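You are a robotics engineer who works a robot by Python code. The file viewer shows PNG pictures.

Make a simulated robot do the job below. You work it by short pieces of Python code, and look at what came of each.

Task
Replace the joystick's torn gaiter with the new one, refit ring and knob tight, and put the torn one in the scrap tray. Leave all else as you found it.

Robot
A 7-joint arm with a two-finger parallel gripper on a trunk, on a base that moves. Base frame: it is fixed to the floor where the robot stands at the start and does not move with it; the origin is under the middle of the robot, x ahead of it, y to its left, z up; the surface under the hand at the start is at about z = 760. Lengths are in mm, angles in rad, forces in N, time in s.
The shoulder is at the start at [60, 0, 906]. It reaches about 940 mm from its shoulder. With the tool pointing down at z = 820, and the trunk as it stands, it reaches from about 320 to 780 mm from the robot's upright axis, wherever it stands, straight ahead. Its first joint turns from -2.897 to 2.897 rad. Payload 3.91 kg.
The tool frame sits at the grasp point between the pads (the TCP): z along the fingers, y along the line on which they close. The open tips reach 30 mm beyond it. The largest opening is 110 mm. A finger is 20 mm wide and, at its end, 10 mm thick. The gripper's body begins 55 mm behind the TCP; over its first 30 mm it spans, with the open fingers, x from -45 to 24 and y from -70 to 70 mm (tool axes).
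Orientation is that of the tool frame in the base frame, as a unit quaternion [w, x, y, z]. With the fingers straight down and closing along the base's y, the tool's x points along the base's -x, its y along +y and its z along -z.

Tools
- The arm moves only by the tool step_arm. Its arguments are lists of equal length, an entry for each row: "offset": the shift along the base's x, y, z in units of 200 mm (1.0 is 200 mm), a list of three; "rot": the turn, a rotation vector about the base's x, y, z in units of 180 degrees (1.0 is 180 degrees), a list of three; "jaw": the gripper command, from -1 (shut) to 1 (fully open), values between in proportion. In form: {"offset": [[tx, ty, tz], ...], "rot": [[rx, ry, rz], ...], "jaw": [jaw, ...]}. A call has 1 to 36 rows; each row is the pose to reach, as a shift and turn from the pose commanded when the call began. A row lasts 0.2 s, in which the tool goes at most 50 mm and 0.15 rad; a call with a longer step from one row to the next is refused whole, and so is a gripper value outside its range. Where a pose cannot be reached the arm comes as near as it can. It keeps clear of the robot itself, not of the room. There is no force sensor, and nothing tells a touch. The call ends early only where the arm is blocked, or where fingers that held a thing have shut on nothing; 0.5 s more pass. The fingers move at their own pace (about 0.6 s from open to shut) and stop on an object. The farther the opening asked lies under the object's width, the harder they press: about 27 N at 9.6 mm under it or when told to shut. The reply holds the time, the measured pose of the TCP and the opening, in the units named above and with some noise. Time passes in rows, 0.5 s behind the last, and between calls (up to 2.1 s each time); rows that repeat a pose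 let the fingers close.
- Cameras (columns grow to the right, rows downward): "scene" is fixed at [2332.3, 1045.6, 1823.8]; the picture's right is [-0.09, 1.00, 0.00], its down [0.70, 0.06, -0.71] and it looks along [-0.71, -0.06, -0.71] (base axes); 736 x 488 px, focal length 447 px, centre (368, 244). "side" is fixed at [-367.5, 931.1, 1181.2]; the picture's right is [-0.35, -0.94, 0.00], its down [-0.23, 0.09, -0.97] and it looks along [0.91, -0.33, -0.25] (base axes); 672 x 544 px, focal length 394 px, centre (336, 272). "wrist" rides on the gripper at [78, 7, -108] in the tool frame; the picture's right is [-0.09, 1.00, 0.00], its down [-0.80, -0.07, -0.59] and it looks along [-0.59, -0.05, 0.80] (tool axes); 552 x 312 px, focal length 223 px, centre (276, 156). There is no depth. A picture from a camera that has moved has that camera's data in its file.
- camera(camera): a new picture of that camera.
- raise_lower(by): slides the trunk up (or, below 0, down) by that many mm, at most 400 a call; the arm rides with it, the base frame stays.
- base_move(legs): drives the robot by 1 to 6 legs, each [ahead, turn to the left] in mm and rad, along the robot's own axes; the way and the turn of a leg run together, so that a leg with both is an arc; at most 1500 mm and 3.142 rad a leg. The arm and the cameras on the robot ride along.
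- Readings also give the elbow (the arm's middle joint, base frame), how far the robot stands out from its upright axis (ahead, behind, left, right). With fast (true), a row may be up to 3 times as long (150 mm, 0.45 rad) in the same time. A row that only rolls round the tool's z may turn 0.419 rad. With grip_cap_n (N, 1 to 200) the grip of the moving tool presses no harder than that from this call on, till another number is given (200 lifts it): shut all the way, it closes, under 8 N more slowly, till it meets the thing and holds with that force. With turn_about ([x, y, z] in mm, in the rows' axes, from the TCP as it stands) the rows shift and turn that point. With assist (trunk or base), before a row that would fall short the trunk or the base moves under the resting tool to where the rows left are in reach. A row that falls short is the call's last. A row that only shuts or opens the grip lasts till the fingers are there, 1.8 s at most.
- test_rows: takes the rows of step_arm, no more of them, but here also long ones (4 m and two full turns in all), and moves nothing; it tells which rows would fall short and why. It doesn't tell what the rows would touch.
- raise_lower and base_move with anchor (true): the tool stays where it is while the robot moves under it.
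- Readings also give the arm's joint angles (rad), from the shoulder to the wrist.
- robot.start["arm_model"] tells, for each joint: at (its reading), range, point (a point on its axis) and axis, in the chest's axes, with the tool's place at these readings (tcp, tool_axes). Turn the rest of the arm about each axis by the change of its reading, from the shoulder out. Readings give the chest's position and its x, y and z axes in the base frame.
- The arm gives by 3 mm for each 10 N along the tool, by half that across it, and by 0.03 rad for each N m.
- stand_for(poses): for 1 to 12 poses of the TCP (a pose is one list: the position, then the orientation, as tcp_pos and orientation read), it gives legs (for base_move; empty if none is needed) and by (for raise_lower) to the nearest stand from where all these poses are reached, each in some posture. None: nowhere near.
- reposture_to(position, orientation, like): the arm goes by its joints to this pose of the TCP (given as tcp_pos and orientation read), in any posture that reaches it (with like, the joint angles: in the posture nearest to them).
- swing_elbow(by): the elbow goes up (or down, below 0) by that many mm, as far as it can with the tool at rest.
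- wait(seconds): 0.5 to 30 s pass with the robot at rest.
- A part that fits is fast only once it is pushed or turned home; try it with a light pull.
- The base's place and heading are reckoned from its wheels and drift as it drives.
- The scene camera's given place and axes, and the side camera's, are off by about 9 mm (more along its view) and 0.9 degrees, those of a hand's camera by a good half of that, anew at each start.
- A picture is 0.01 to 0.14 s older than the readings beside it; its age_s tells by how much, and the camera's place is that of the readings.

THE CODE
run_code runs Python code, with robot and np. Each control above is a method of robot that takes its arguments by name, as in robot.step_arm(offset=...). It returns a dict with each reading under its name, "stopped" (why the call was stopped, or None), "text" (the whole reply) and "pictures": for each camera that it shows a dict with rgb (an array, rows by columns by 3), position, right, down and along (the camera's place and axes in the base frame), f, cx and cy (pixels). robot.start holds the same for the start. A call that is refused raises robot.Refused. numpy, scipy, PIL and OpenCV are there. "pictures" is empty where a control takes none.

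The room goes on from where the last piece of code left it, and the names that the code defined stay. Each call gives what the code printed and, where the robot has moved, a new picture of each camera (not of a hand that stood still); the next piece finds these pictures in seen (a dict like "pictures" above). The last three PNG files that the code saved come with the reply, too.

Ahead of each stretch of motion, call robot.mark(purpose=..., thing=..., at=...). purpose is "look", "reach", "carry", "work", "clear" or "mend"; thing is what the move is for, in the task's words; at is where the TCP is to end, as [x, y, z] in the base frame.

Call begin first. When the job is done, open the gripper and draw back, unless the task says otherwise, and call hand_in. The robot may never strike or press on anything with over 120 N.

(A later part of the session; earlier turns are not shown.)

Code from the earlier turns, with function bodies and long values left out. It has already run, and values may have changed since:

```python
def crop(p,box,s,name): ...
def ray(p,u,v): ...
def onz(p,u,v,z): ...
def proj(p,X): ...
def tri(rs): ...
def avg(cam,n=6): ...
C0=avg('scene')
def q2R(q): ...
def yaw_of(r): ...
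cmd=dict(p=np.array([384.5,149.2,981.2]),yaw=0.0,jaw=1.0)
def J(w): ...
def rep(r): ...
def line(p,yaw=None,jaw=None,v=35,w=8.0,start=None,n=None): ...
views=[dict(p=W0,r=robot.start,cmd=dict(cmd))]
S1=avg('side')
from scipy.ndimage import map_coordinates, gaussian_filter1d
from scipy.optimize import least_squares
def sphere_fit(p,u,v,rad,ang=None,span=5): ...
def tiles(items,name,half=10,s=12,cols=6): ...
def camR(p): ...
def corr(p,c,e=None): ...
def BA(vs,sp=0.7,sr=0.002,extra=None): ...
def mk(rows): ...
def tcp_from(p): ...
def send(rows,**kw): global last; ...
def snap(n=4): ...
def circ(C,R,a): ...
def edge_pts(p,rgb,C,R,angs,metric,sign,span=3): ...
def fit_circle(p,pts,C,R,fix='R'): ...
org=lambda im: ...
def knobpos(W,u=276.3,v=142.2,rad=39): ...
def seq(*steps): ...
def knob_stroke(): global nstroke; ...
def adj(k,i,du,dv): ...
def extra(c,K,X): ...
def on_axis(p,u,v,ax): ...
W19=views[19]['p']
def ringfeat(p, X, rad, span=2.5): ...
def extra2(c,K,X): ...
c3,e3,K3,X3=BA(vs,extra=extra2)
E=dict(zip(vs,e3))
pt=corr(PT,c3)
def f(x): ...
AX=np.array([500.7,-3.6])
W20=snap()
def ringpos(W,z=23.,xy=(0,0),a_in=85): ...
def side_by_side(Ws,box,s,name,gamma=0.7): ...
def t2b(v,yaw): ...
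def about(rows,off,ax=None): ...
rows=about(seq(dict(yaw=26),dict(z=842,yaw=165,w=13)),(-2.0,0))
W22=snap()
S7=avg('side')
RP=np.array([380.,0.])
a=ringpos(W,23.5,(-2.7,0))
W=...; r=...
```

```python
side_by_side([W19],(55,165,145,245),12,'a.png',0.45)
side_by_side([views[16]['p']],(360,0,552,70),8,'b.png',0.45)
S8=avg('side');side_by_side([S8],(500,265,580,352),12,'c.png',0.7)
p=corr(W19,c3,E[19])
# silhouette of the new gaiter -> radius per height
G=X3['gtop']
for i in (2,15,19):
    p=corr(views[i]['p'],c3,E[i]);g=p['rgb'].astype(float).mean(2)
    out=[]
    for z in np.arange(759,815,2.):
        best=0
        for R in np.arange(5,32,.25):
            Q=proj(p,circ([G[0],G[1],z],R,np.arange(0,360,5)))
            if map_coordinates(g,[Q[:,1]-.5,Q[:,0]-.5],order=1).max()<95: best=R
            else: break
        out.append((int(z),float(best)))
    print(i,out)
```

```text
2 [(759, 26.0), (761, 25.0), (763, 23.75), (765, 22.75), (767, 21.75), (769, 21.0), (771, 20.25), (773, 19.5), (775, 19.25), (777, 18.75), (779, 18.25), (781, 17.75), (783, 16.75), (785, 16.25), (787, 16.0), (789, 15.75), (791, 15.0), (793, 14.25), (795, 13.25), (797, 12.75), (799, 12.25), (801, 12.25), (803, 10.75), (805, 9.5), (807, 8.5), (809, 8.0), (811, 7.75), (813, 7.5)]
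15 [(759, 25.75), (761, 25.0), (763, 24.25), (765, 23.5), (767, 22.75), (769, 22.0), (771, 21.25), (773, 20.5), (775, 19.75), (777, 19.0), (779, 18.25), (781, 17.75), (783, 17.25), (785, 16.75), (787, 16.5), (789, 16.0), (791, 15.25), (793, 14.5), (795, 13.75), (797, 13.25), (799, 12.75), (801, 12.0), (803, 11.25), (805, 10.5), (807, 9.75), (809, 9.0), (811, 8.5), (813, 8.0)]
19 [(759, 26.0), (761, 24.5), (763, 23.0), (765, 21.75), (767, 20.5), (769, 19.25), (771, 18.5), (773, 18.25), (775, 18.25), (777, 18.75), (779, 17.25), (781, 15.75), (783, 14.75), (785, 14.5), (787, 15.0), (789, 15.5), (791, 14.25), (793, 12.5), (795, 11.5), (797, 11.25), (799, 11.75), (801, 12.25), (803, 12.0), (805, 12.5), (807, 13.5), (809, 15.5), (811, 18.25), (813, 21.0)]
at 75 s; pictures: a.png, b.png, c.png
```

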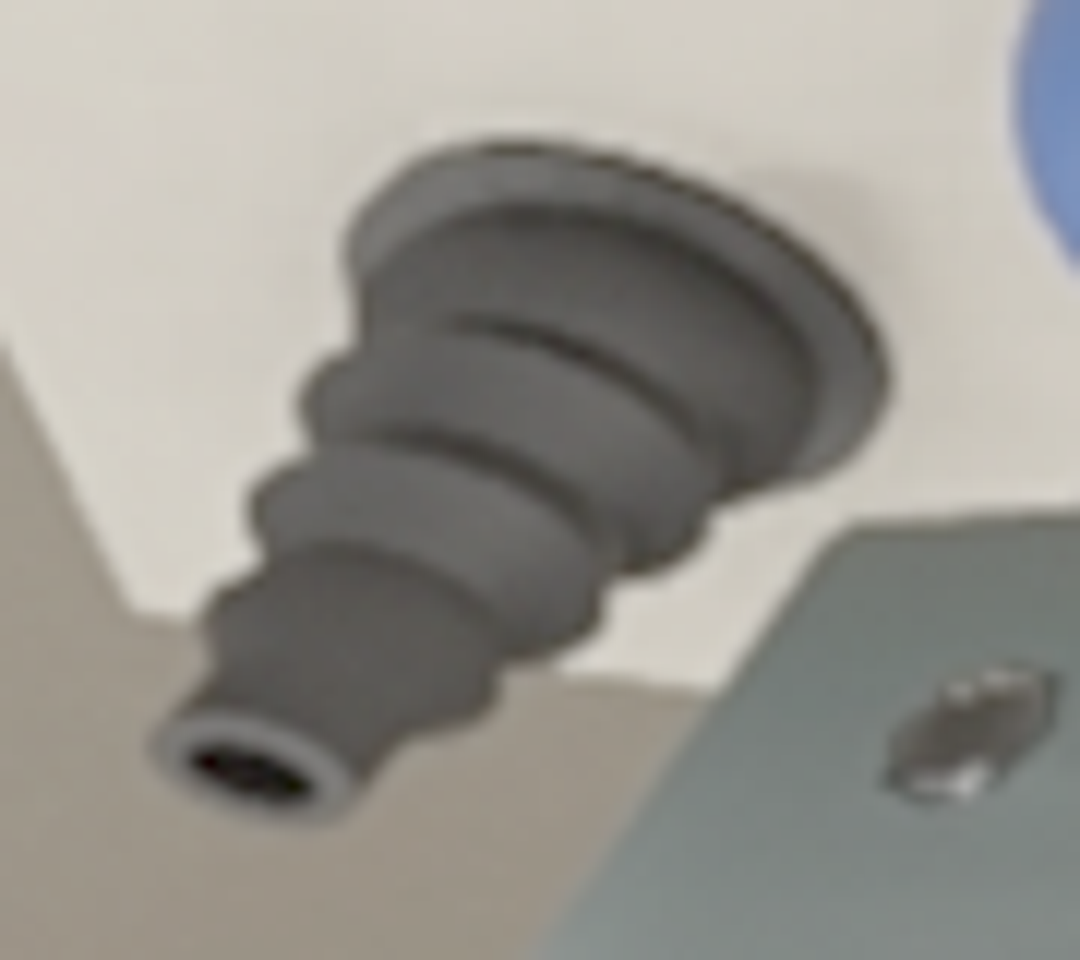

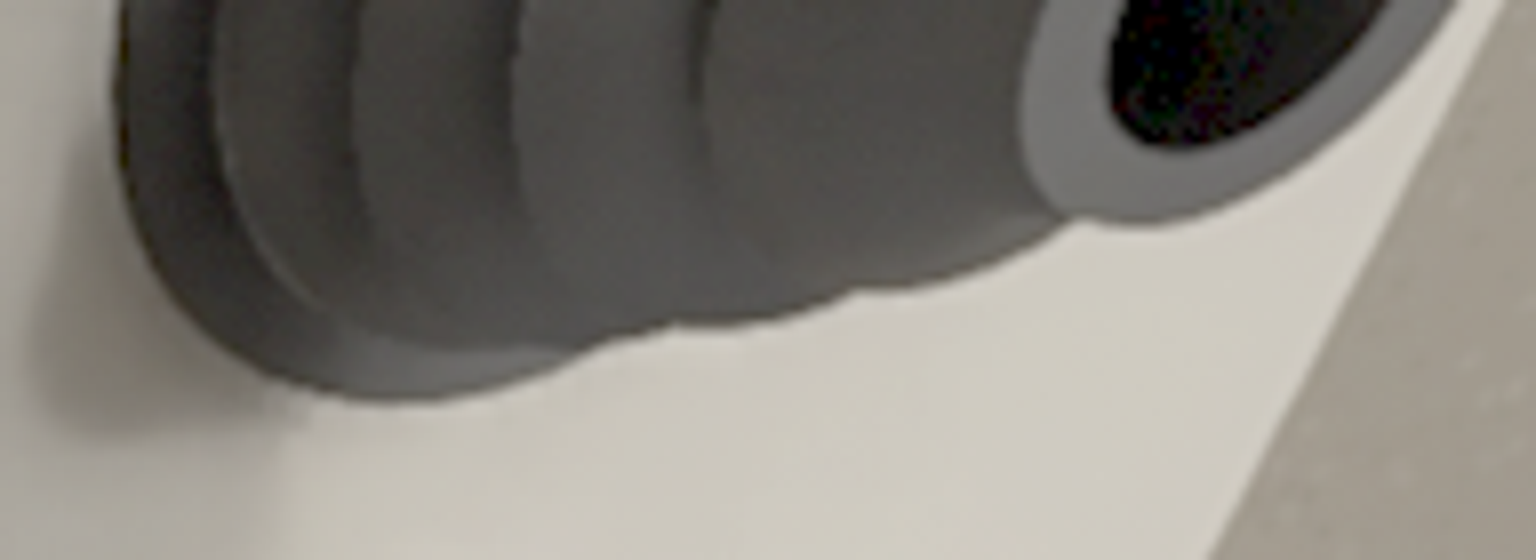

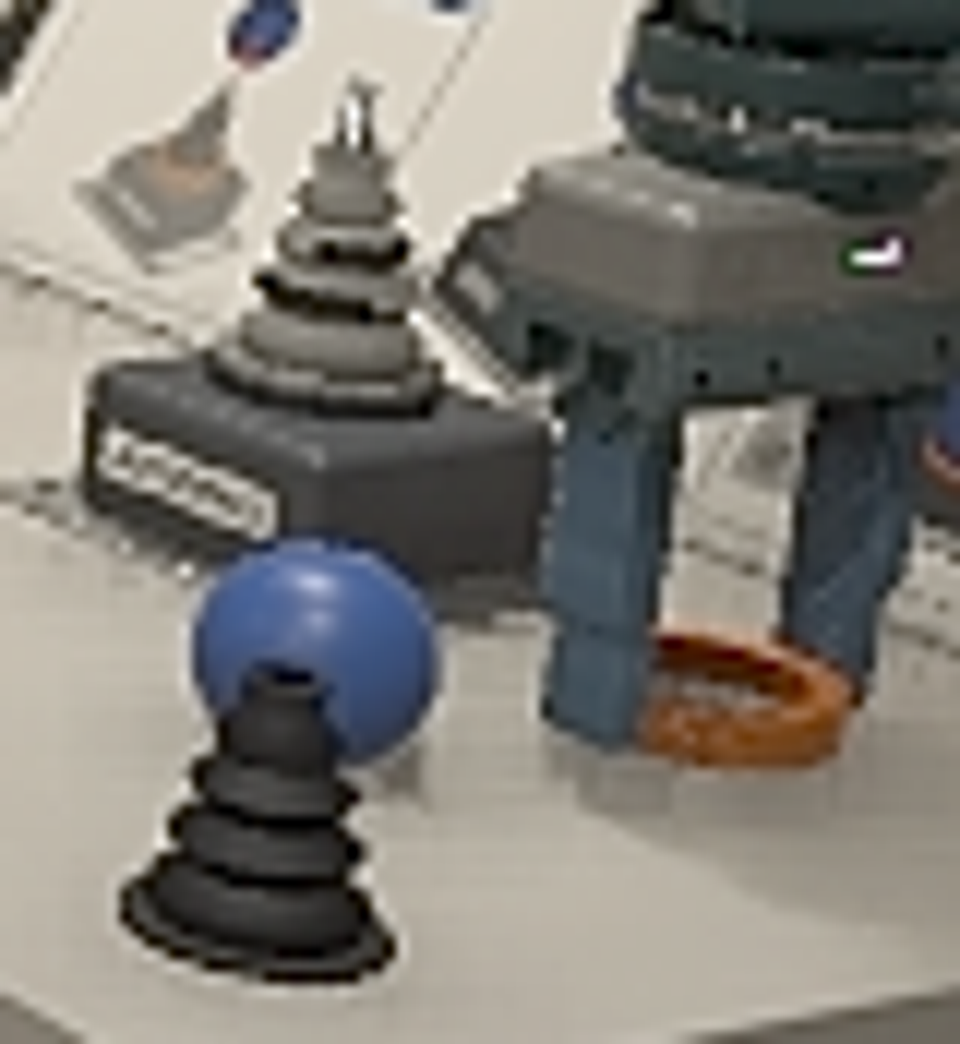

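```python
AX=np.array([501.1,-3.4])
rows=seq(dict(jaw=J(72)),dict(z=825,v=20),dict(p=[420,-2,868],jaw=J(60)),dict(p=[*AX,875],jaw=J(44),v=25))
print(robot.test_rows(**mk(rows+[(np.array([*AX,958]),0,0),(np.array([703,42,900]),0,0),(np.array([703,42,828]),0,0)]))['text'])
robot.mark(purpose='clear',thing='ring',at=[380,0,825])
r=send(rows[:3])
robot.mark(purpose='reach',thing='torn gaiter',at=[501.1,-3.4,875])
r=send(rows[3:]);print(r['text'])
W25=snap();side_by_side([W25],(196,20,356,200),6,'a.png')
```

```text
every row is in reach
t 76.5 tcp [380.1   1.2 826.3] cmd [380.   0. 825.] yaw 0.0 (cmd 0.0) tilt [ 0.   -0.11] w 71.9 q [1.958, -0.278, 1.841, 2.381, 0.412, 0.728, -0.422] stopped None
t 78.1 tcp [498.7  -3.2 876.4] cmd [501.1  -3.4 875. ] yaw 0.0 (cmd 0.0) tilt [0.23 0.  ] w 43.9 q [2.265, -0.49, 2.021, 1.948, 0.517, 1.033, -0.478] stopped None
clock: 78.1
tcp_pos: [498.7, -3.2, 876.4]
orientation: [-0.002, 0.0, 1.0, 0.0]
grip_width: 43.9
joint angles: [2.265, -0.49, 2.021, 1.948, 0.517, 1.033, -0.478]
elbow: [209.5, 127.4, 1231.6]
joints allow a turn about the tool's z of: [4.014, -2.793]
trunk travel left (down, up): [-351.0, 259.0]
robot x, y, heading: [1.2, -1.8, 0.0]
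stands out: [556.0, 250.0, 258.0, 258.0]
chest position: [-0.1, 1.2, 907.0]
chest axes: [[1.0, 0.0, 0.0], [0.0, 1.0, -0.0002], [0.0, 0.0002, 1.0]]
view 25 tcp(cam) [499.5  -0.6 876.6]
at 78 s; pictures: scene, wrist, side, a.png
```

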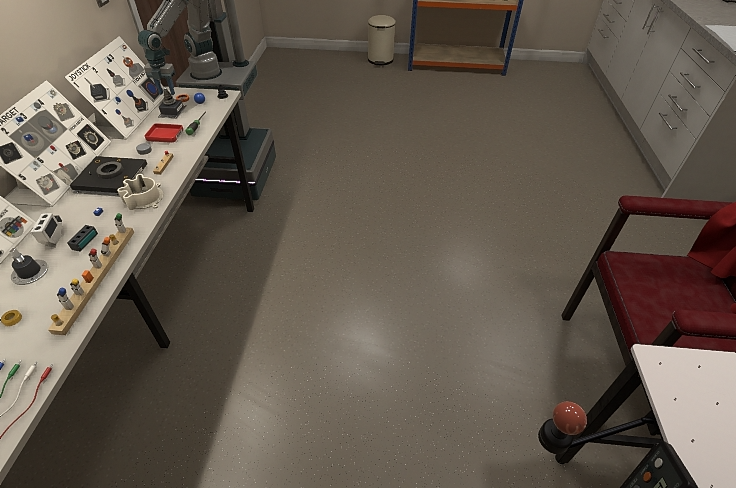

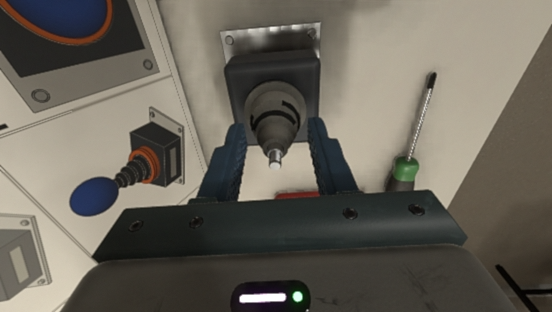

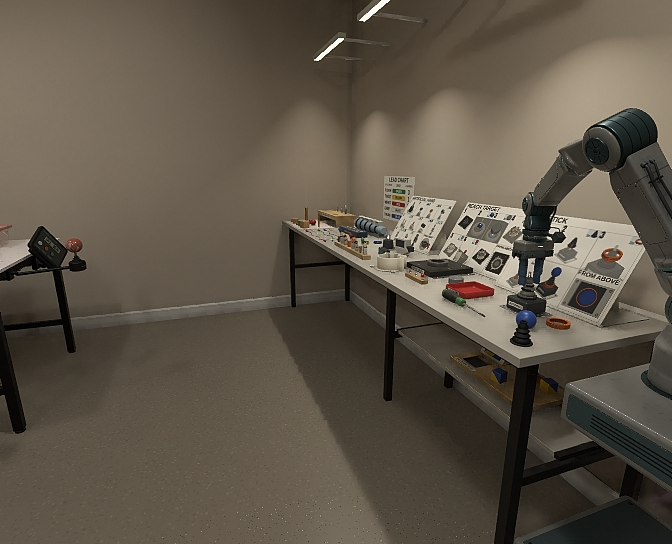

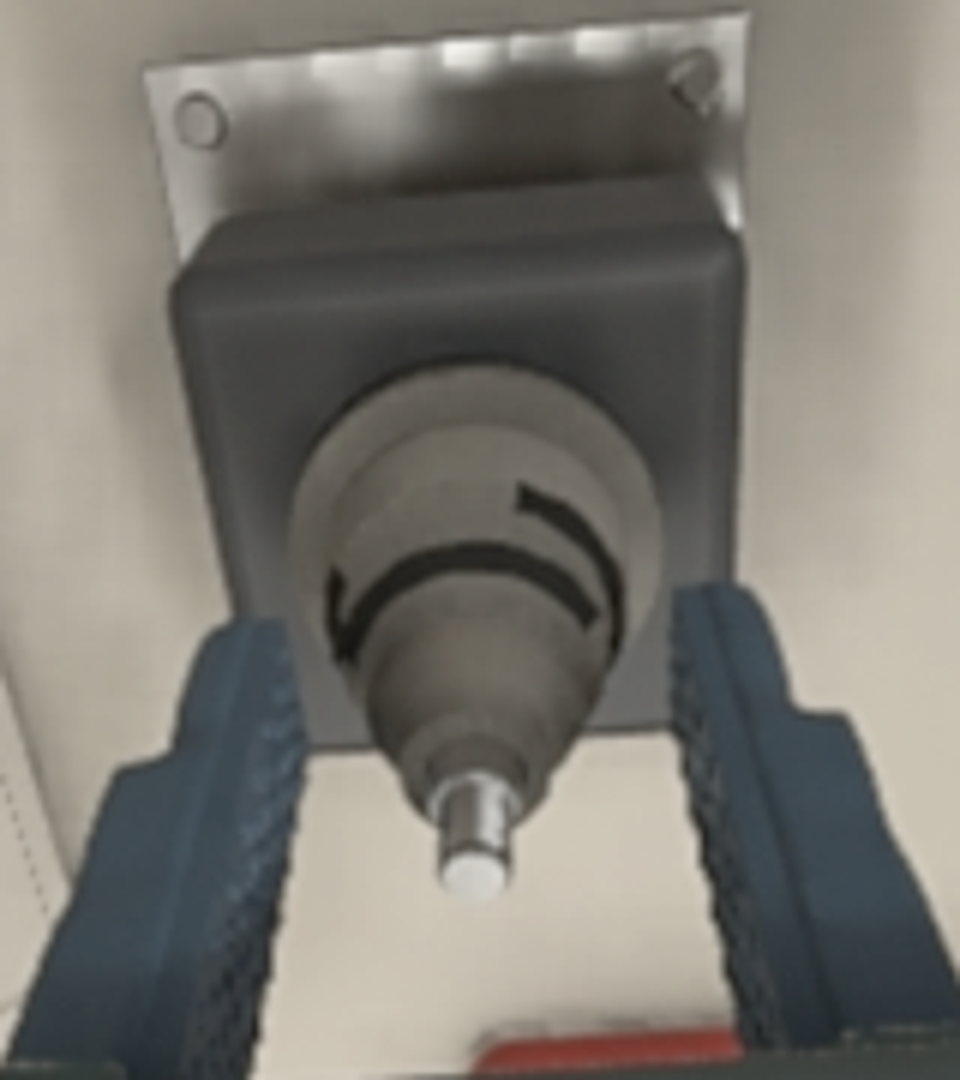

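```python
def pnp(W,pts,sr=0.003):
    def f(e):
        p=corr(W,c3,e);return np.concatenate([(proj(p,X3[k])-uv)/0.35 for k,uv in pts.items()]+[e[:3]/1.5,e[3:]/sr])
    s=least_squares(f,np.zeros(6),loss='soft_l1',x_scale=[1,1,1,.003,.003,.003]);p=corr(W,c3,s.x)
    R=camR(p)@camR(pt).T;T=p['position']-R@pt['position']
    print('pnp tcp',T.round(2),'tilt',np.degrees(R[:2,2]).round(2),'res',s.fun[:-6].std().round(2));return T,R,p
T,R,p25=pnp(W25,dict(s1=(196+201/6,20+121/6),s2=(196+695/6,20+78/6),stud=(196+474/6,20+876/6),bs2=(40.7,95.5),c1=(196+143/6,20+69/6),c2=(196+749/6,20+12/6)))
r=send(seq(dict(p=[501.6,-4.2,874.5],jaw=J(34)),dict(jaw=-1)))
W26=snap()
if 15<r['grip_width']<34:
    robot.mark(purpose='carry',thing='torn gaiter',at=[703,42,829])
    r=send(seq(dict(z=885,v=4)))
W27=snap();side_by_side([W26,W27],(196,20,356,200),5,'a.png')
S8=avg('side');side_by_side([S8],(500,245,580,332),10,'c.png',0.7)
```

```text
pnp tcp [498.56  -2.05 876.78] tilt [-0.19  0.05] res 90.28
t 78.8 tcp [500.2  -3.7 877.6] cmd [501.6  -4.2 874.5] yaw 0.0 (cmd 0.0) tilt [0.23 0.  ] w 25.6 q [2.272, -0.494, 2.023, 1.944, 0.518, 1.035, -0.483] stopped None
view 26 tcp(cam) [501.   -3.4 876.2]
t 79.9 tcp [501.1  -3.7 885.1] cmd [501.6  -4.2 885. ] yaw 0.0 (cmd 0.0) tilt [0.23 0.  ] w 25.6 q [2.26, -0.483, 2.007, 1.929, 0.504, 1.058, -0.471] stopped None
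view 27 tcp(cam) [501.   -3.2 886.5]
at 80 s; pictures: scene, wrist, side, a.png, c.png
```

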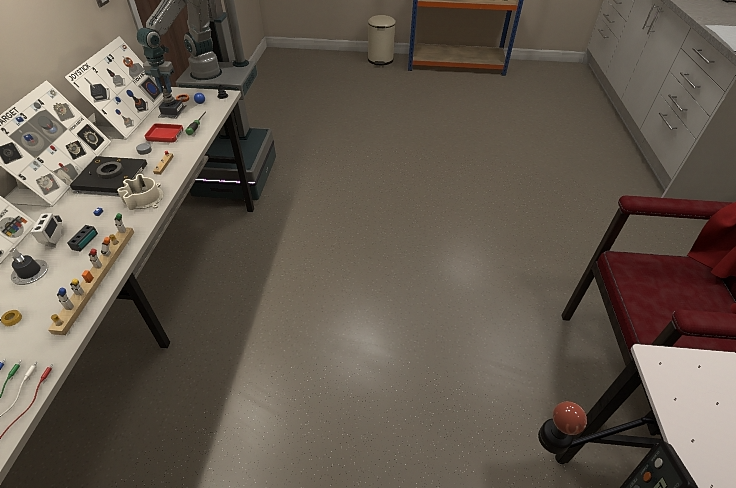

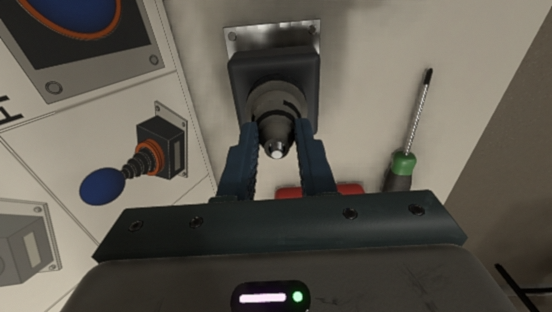

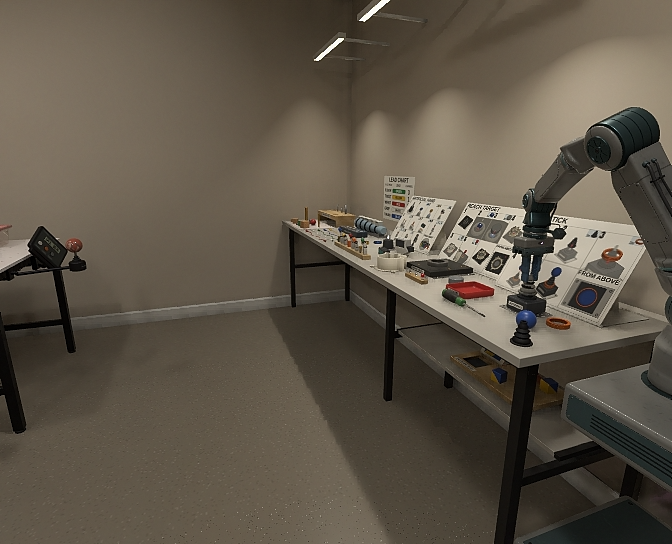

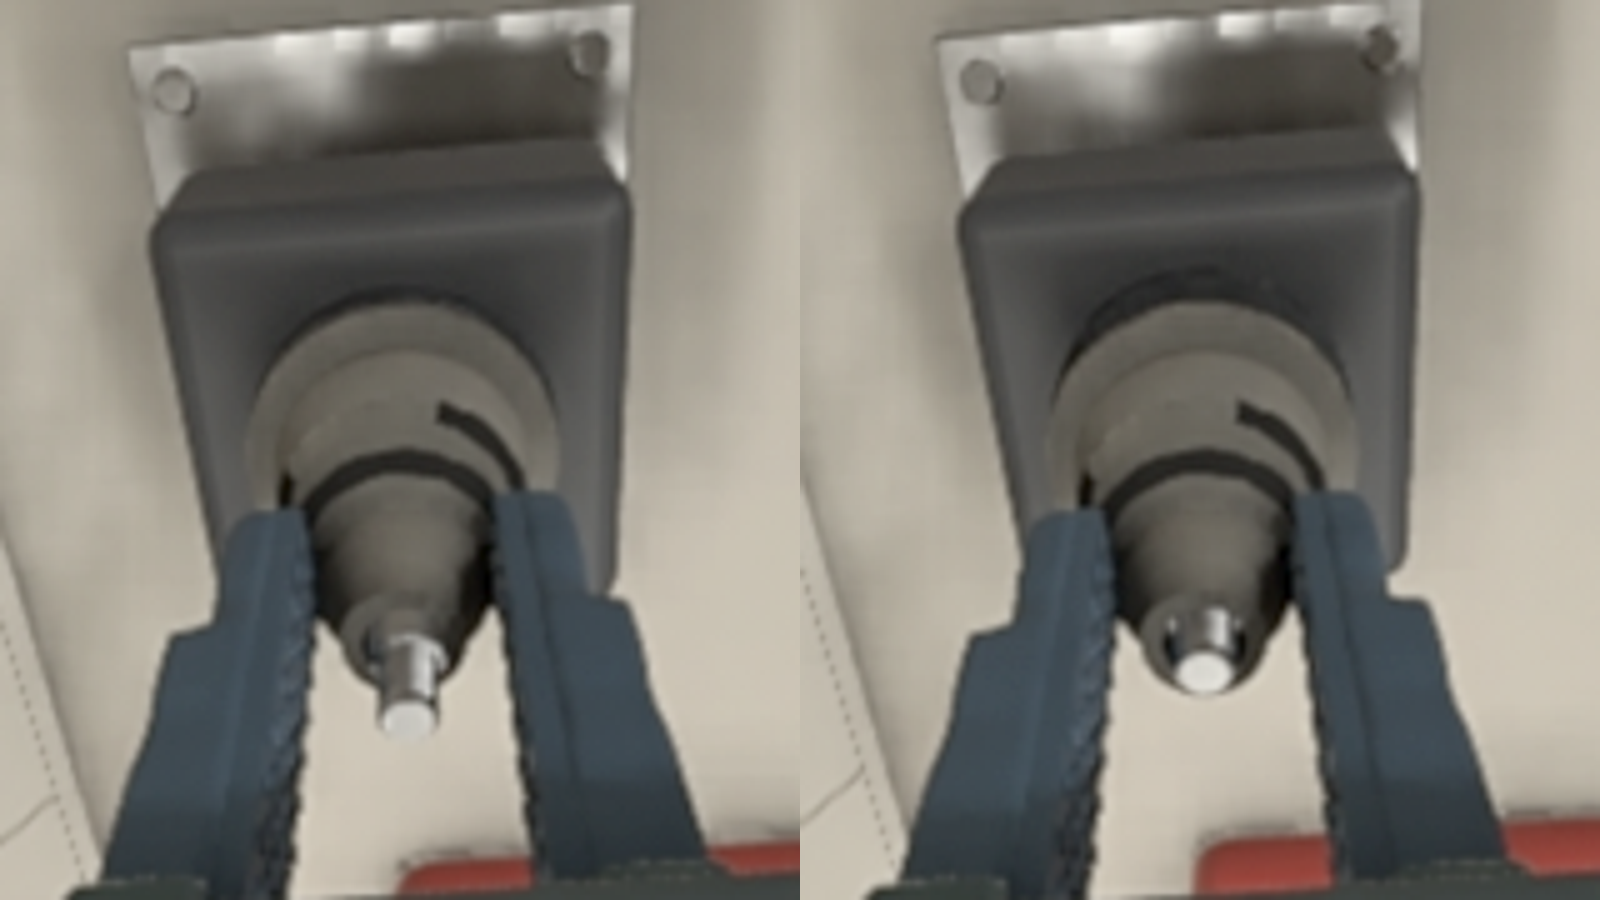

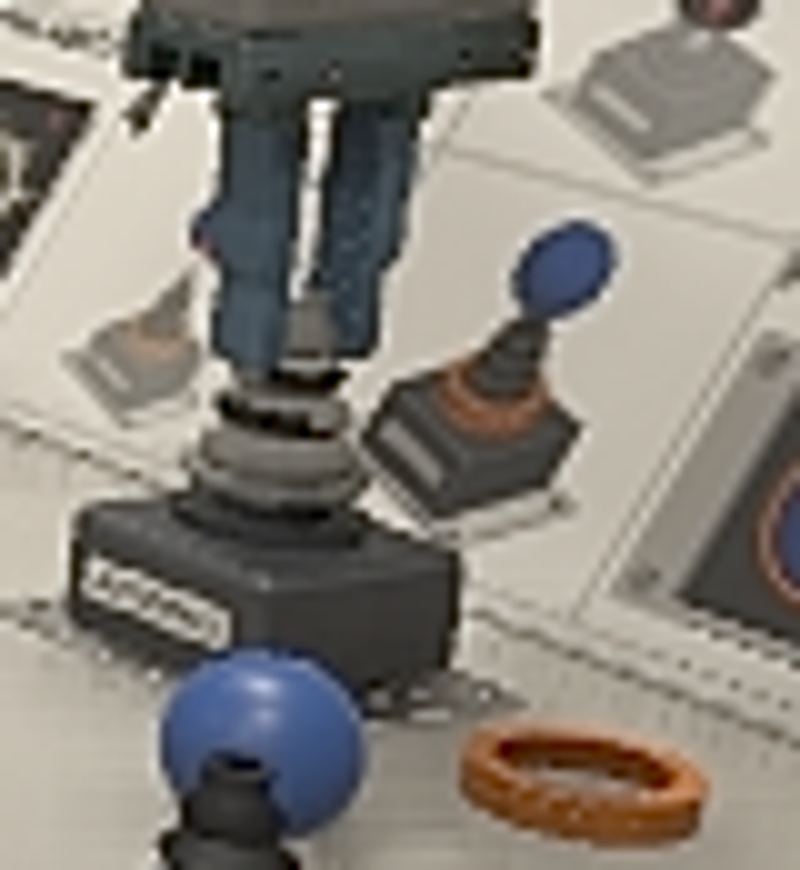

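```python
r=send(seq(dict(z=900,v=15),dict(z=962,v=31),dict(p=[560,10,958]),dict(p=[700,42,880],v=40)))
W28=snap();crop(W28,(0,0,552,312),2.8,'a.png')
C1=avg('scene');side_by_side([C0],(140,110,200,150),16,'b.png',0.8)
S8=avg('side');side_by_side([S8],(430,235,580,345),8,'c.png',0.7)
```

```text
t 82.4 tcp [701.3  40.5 883.2] cmd [700.  42. 880.] yaw 0.0 (cmd 0.0) tilt [0.23 0.  ] w 25.7 q [2.625, -0.997, 2.093, 1.065, 0.82, 1.471, -0.349] stopped None
view 28 tcp(cam) [700.9  41.5 883. ]
at 82 s; pictures: scene, wrist, side, a.png, b.png, c.png
```

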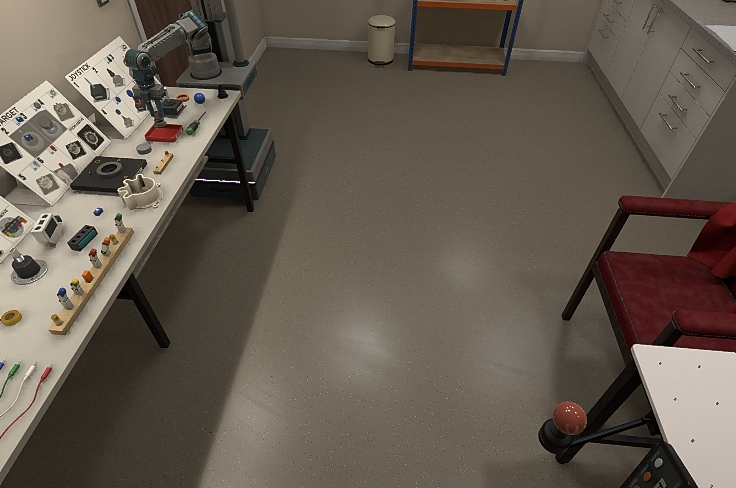

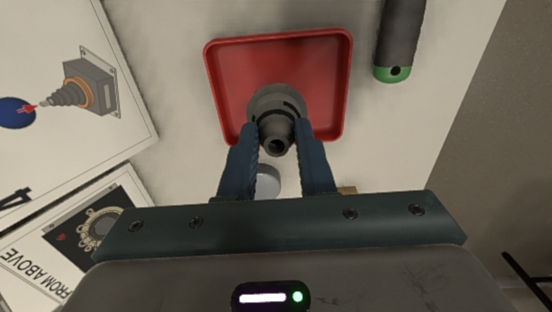

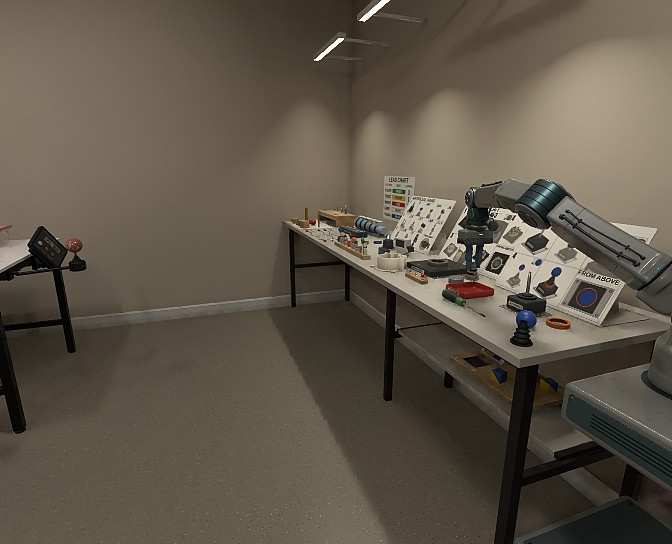

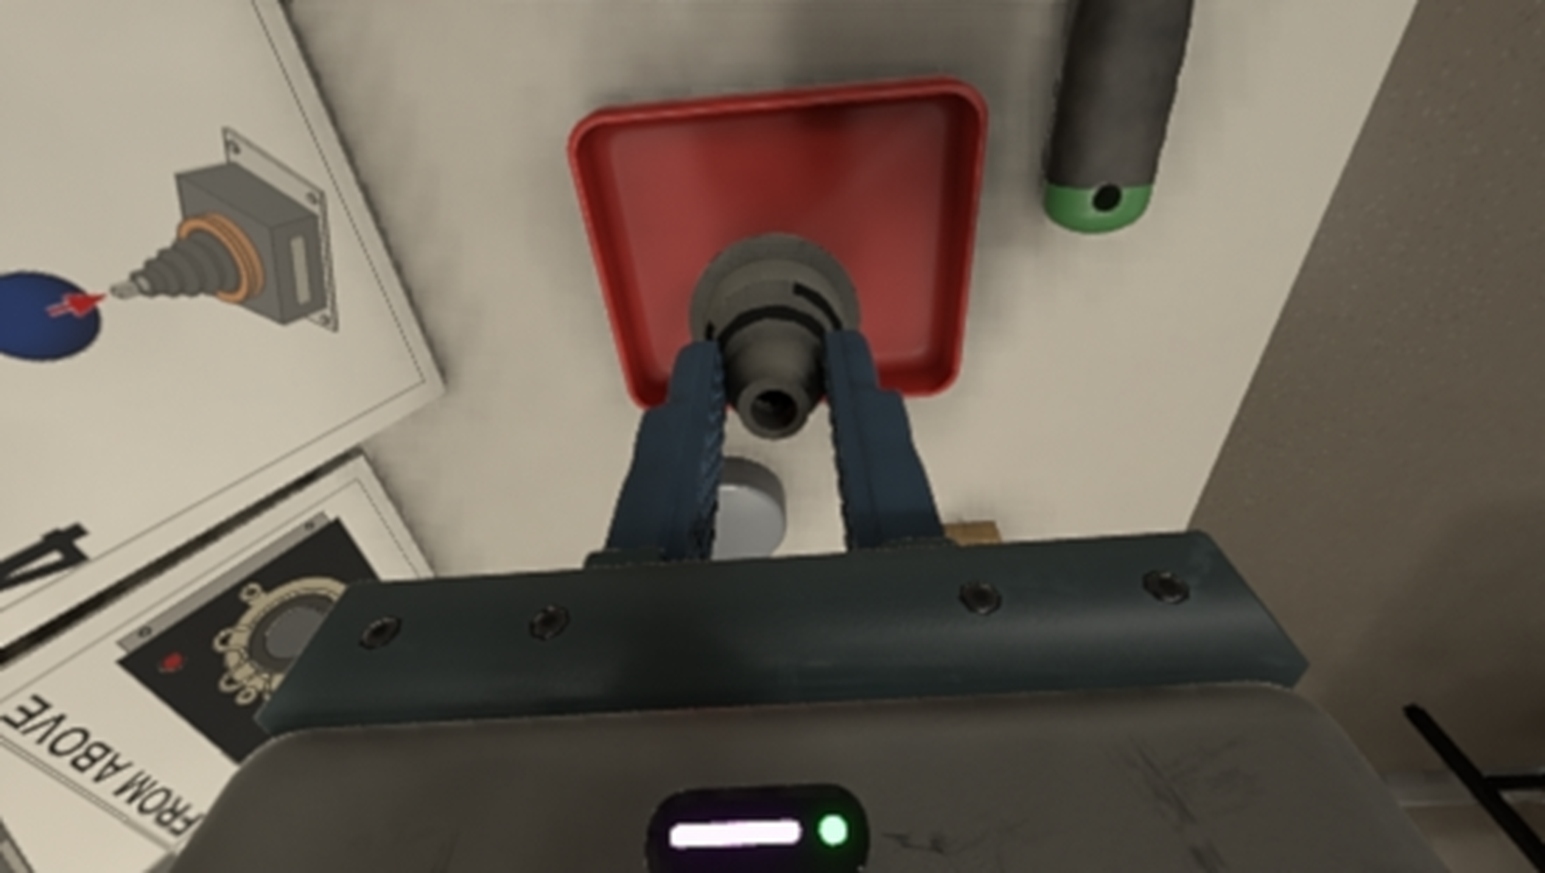

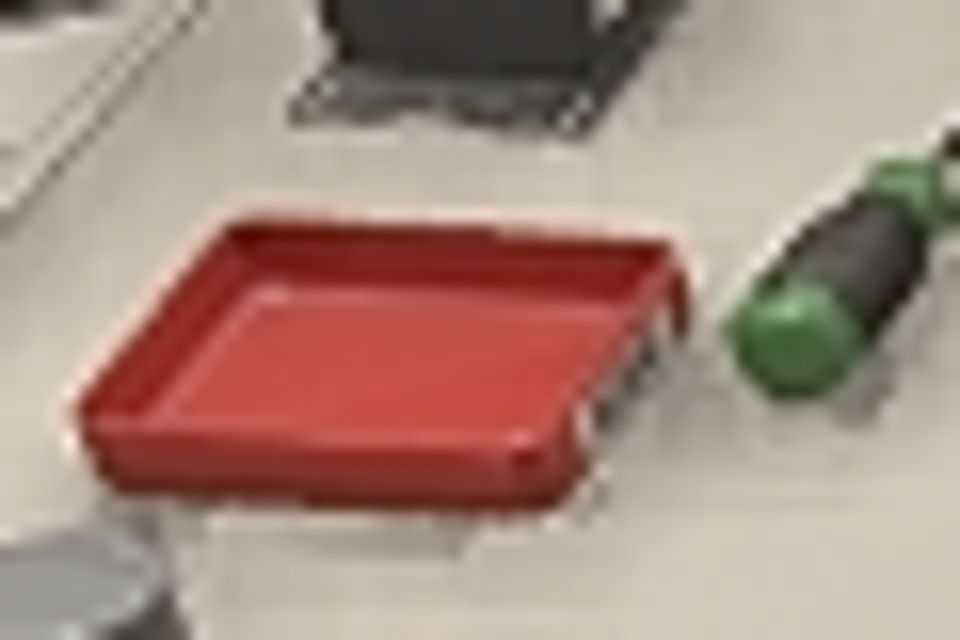

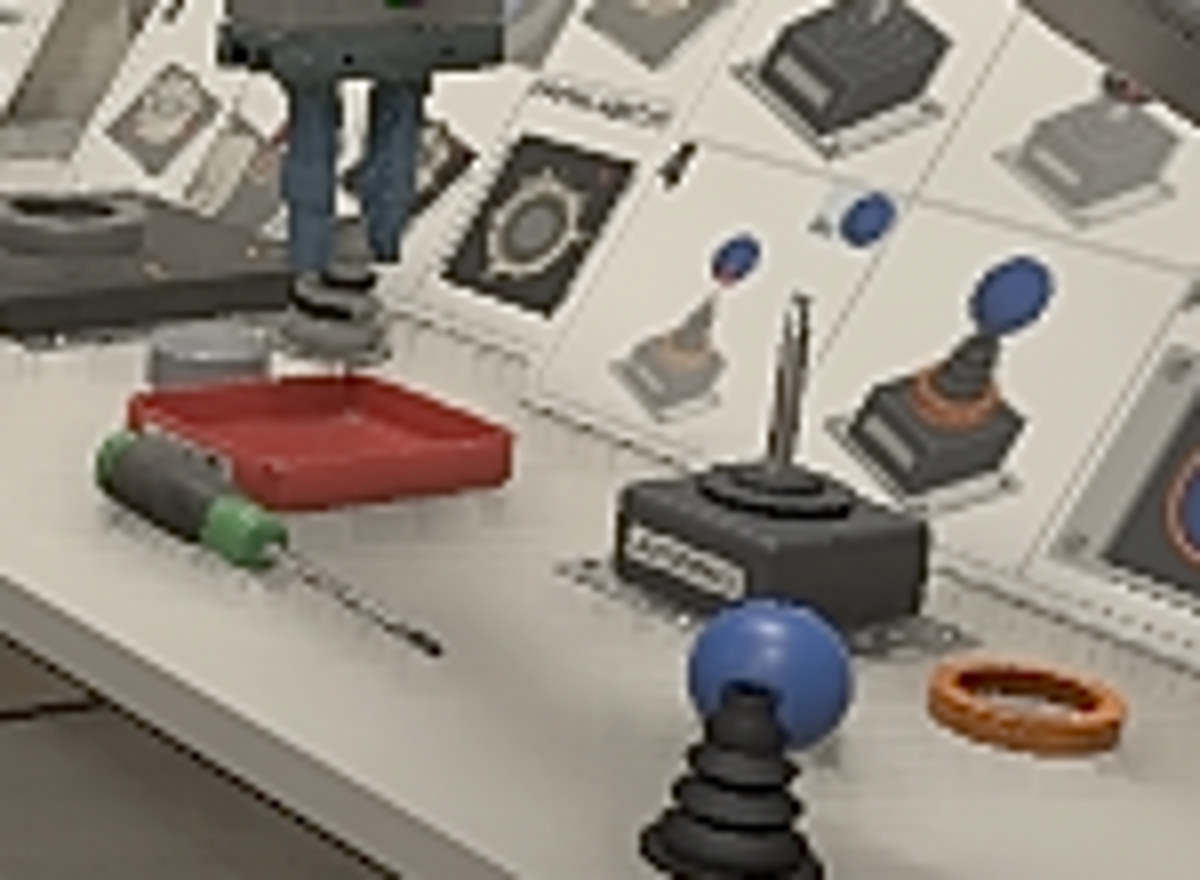

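```python
p=corr(W28,c3)
print([onz(p,u/2.8,v/2.8,778).round(0) for u,v in [(567,112),(988,74),(958,396),(633,410)]])
r=send(seq(dict(p=[702,42,840],v=22),dict(z=825,v=5)))
W29=snap();side_by_side([W28,W29],(196,60,356,200),5,'a.png')
```

```text
[array([647., -17., 778.]), array([649., 110., 778.]), array([762., 111., 778.]), array([757., -21., 778.])]
t 83.6 tcp [702.5  41.3 830.5] cmd [702.  42. 825.] yaw 0.0 (cmd 0.0) tilt [-0.23  0.  ] w 25.7 q [2.609, -1.049, 2.112, 1.134, 0.86, 1.374, -0.38] stopped None
view 29 tcp(cam) [703.4  42.  830.9]
at 84 s; pictures: scene, wrist, side, a.png
```

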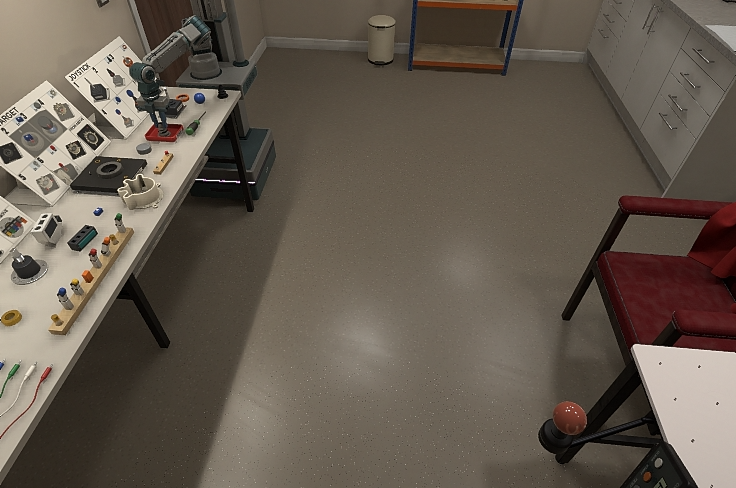

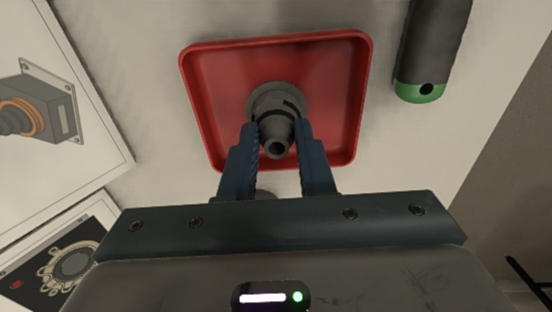

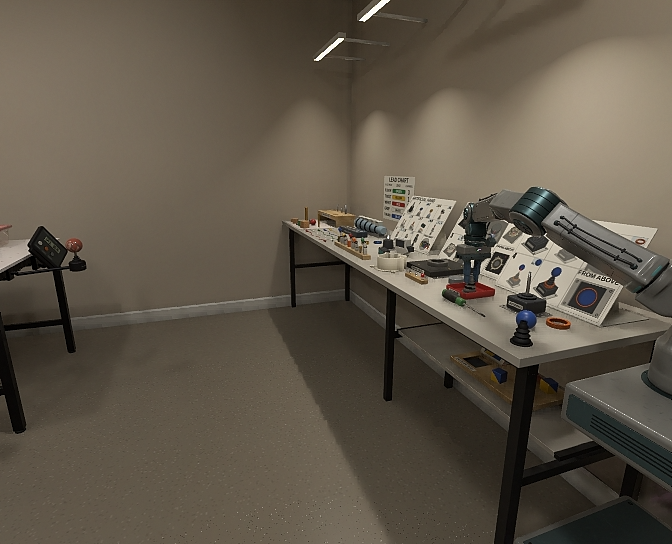

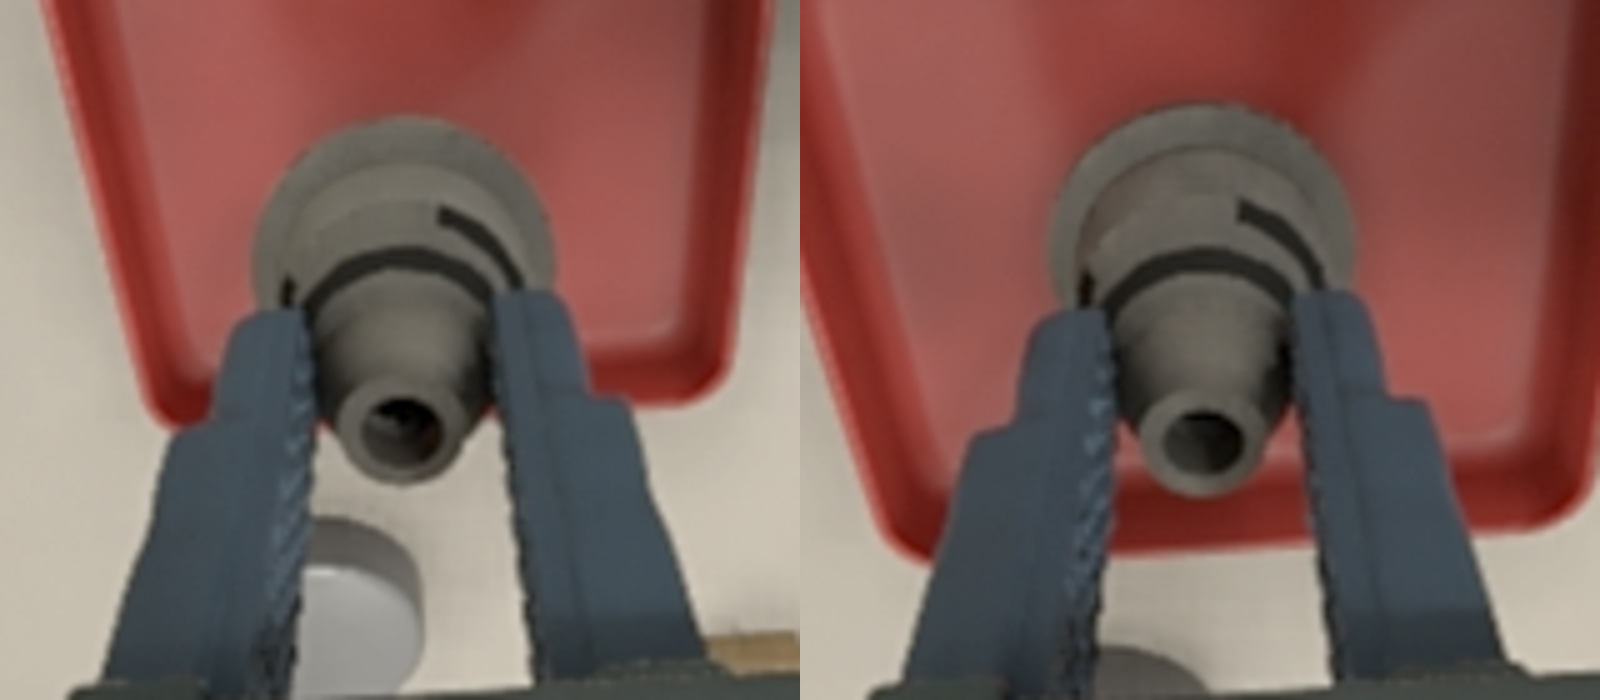

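```python
G=X3['gtop']
rows=seq(dict(z=827,jaw=J(30)),dict(z=829,jaw=J(46)),dict(z=868,v=22))
robot.mark(purpose='clear',thing='torn gaiter',at=[702,42,868])
r=send(rows)
rows=seq(dict(p=[560,110,890],v=42),dict(p=[350,176,875],v=42),dict(p=[G[0],G[1],850],v=20))
print(robot.test_rows(**mk(rows+[(np.array([G[0],G[1],824]),0,0)]))['text'])
robot.mark(purpose='reach',thing='new gaiter',at=[331.2,181.6,825])
r=send(rows)
W30=snap();side_by_side([W30],(196,50,356,200),7,'a.png',0.5)
```

```text
t 84.8 tcp [699.8  40.  869.1] cmd [702.  42. 868.] yaw 0.0 (cmd 0.0) tilt [-0.23  0.  ] w 46.5 q [2.609, -1.007, 2.084, 1.098, 0.838, 1.44, -0.365] stopped None
every row is in reach
t 87.7 tcp [329.9 179.6 850.5] cmd [331.2 181.6 850. ] yaw 0.0 (cmd 0.0) tilt [-0.23  0.  ] w 46.5 q [1.204, -0.541, 1.522, 2.339, 0.681, 0.953, -0.129] stopped None
view 30 tcp(cam) [329.7 180.2 850.5]
at 88 s; pictures: scene, wrist, side, a.png
```

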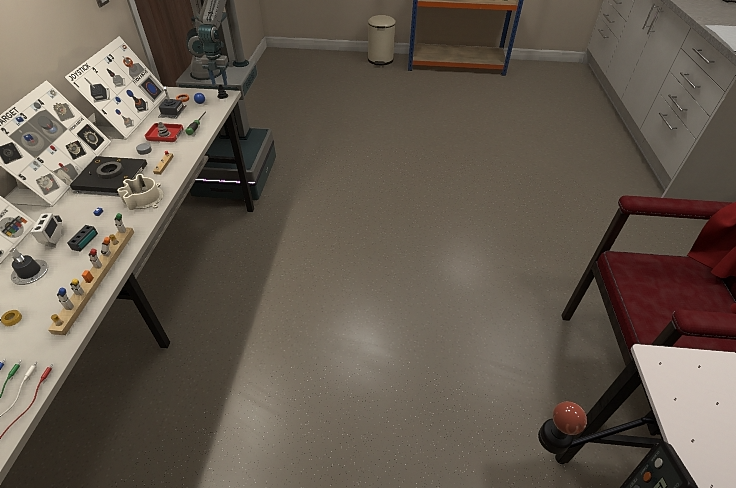

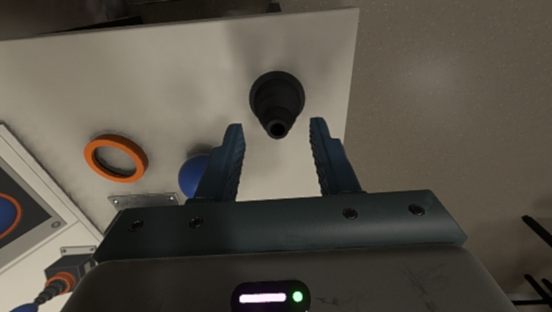

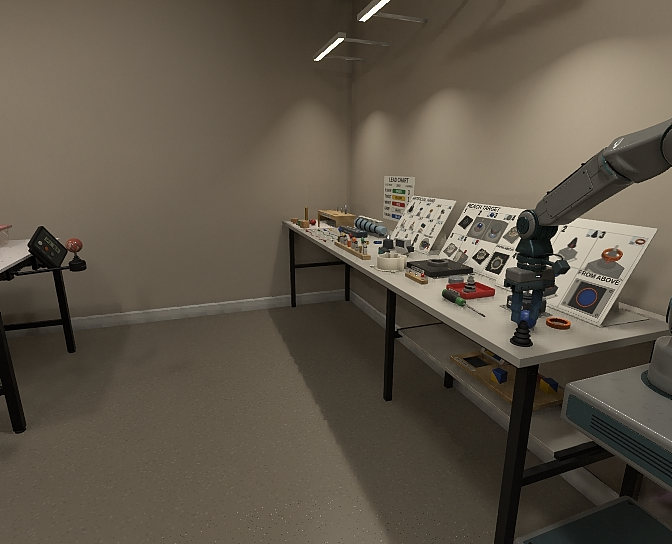

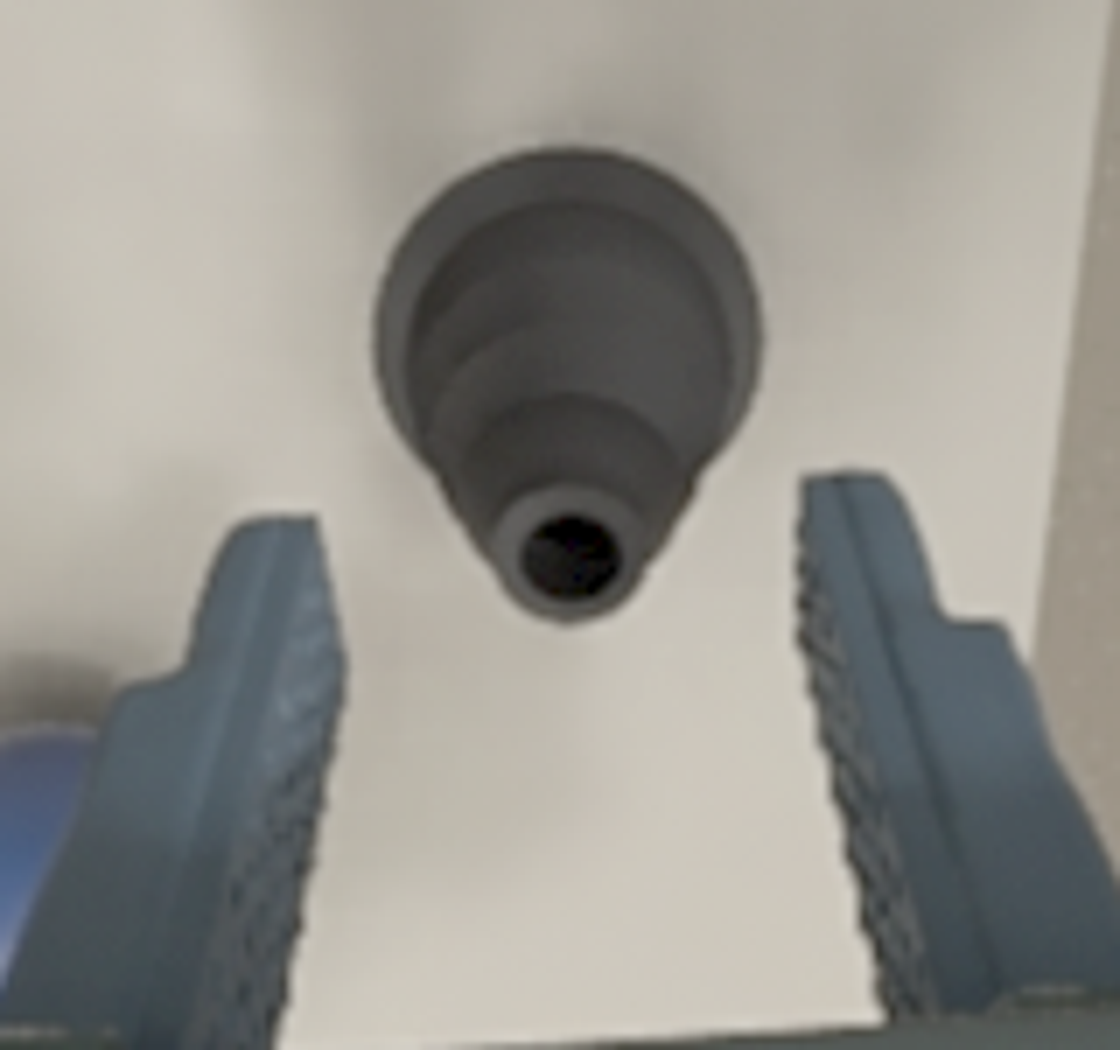

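```python
h=onz(pt,196+571/7,50+558/7,37.3);print('hole in tool',h)
gray=lambda im: im.mean(2)
fl=edge_pts(pt,W30['rgb'],[0,0,91],26,np.arange(-105,106,5),gray,1);print(fit_circle(pt,fl,[0,0,91],26,'z'))
ho=edge_pts(pt,W30['rgb'],h,5.4,np.arange(0,360,10),gray,1,2);print(fit_circle(pt,ho,h,5.4,'z'))
tg=cmd['p'][:2]+t2b(h[:2],0);print(tg)
r=send(seq(dict(p=[*tg,824.5],jaw=J(36),v=9),dict(jaw=-1)))
W31=snap();side_by_side([W31],(196,50,356,200),7,'a.png',0.5)
```

```text
hole in tool [-1.14032555  0.69330781 37.3       ]
(array([ 0.03259518,  0.80581061, 26.13860846]), np.float64(0.11503730514189217))
(array([-1.24860222,  0.69571654,  5.42982849]), np.float64(0.06103015144044902))
[332.34031201 182.24667938]
t 89.2 tcp [332.6 179.7 824.8] cmd [332.3 182.2 824.5] yaw 0.0 (cmd 0.0) tilt [-0.23  0.11] w 27.6 q [1.297, -0.55, 1.641, 2.36, 0.735, 0.885, -0.164] stopped None
view 31 tcp(cam) [332.6 180.7 824.2]
at 89 s; pictures: scene, wrist, side, a.png
```

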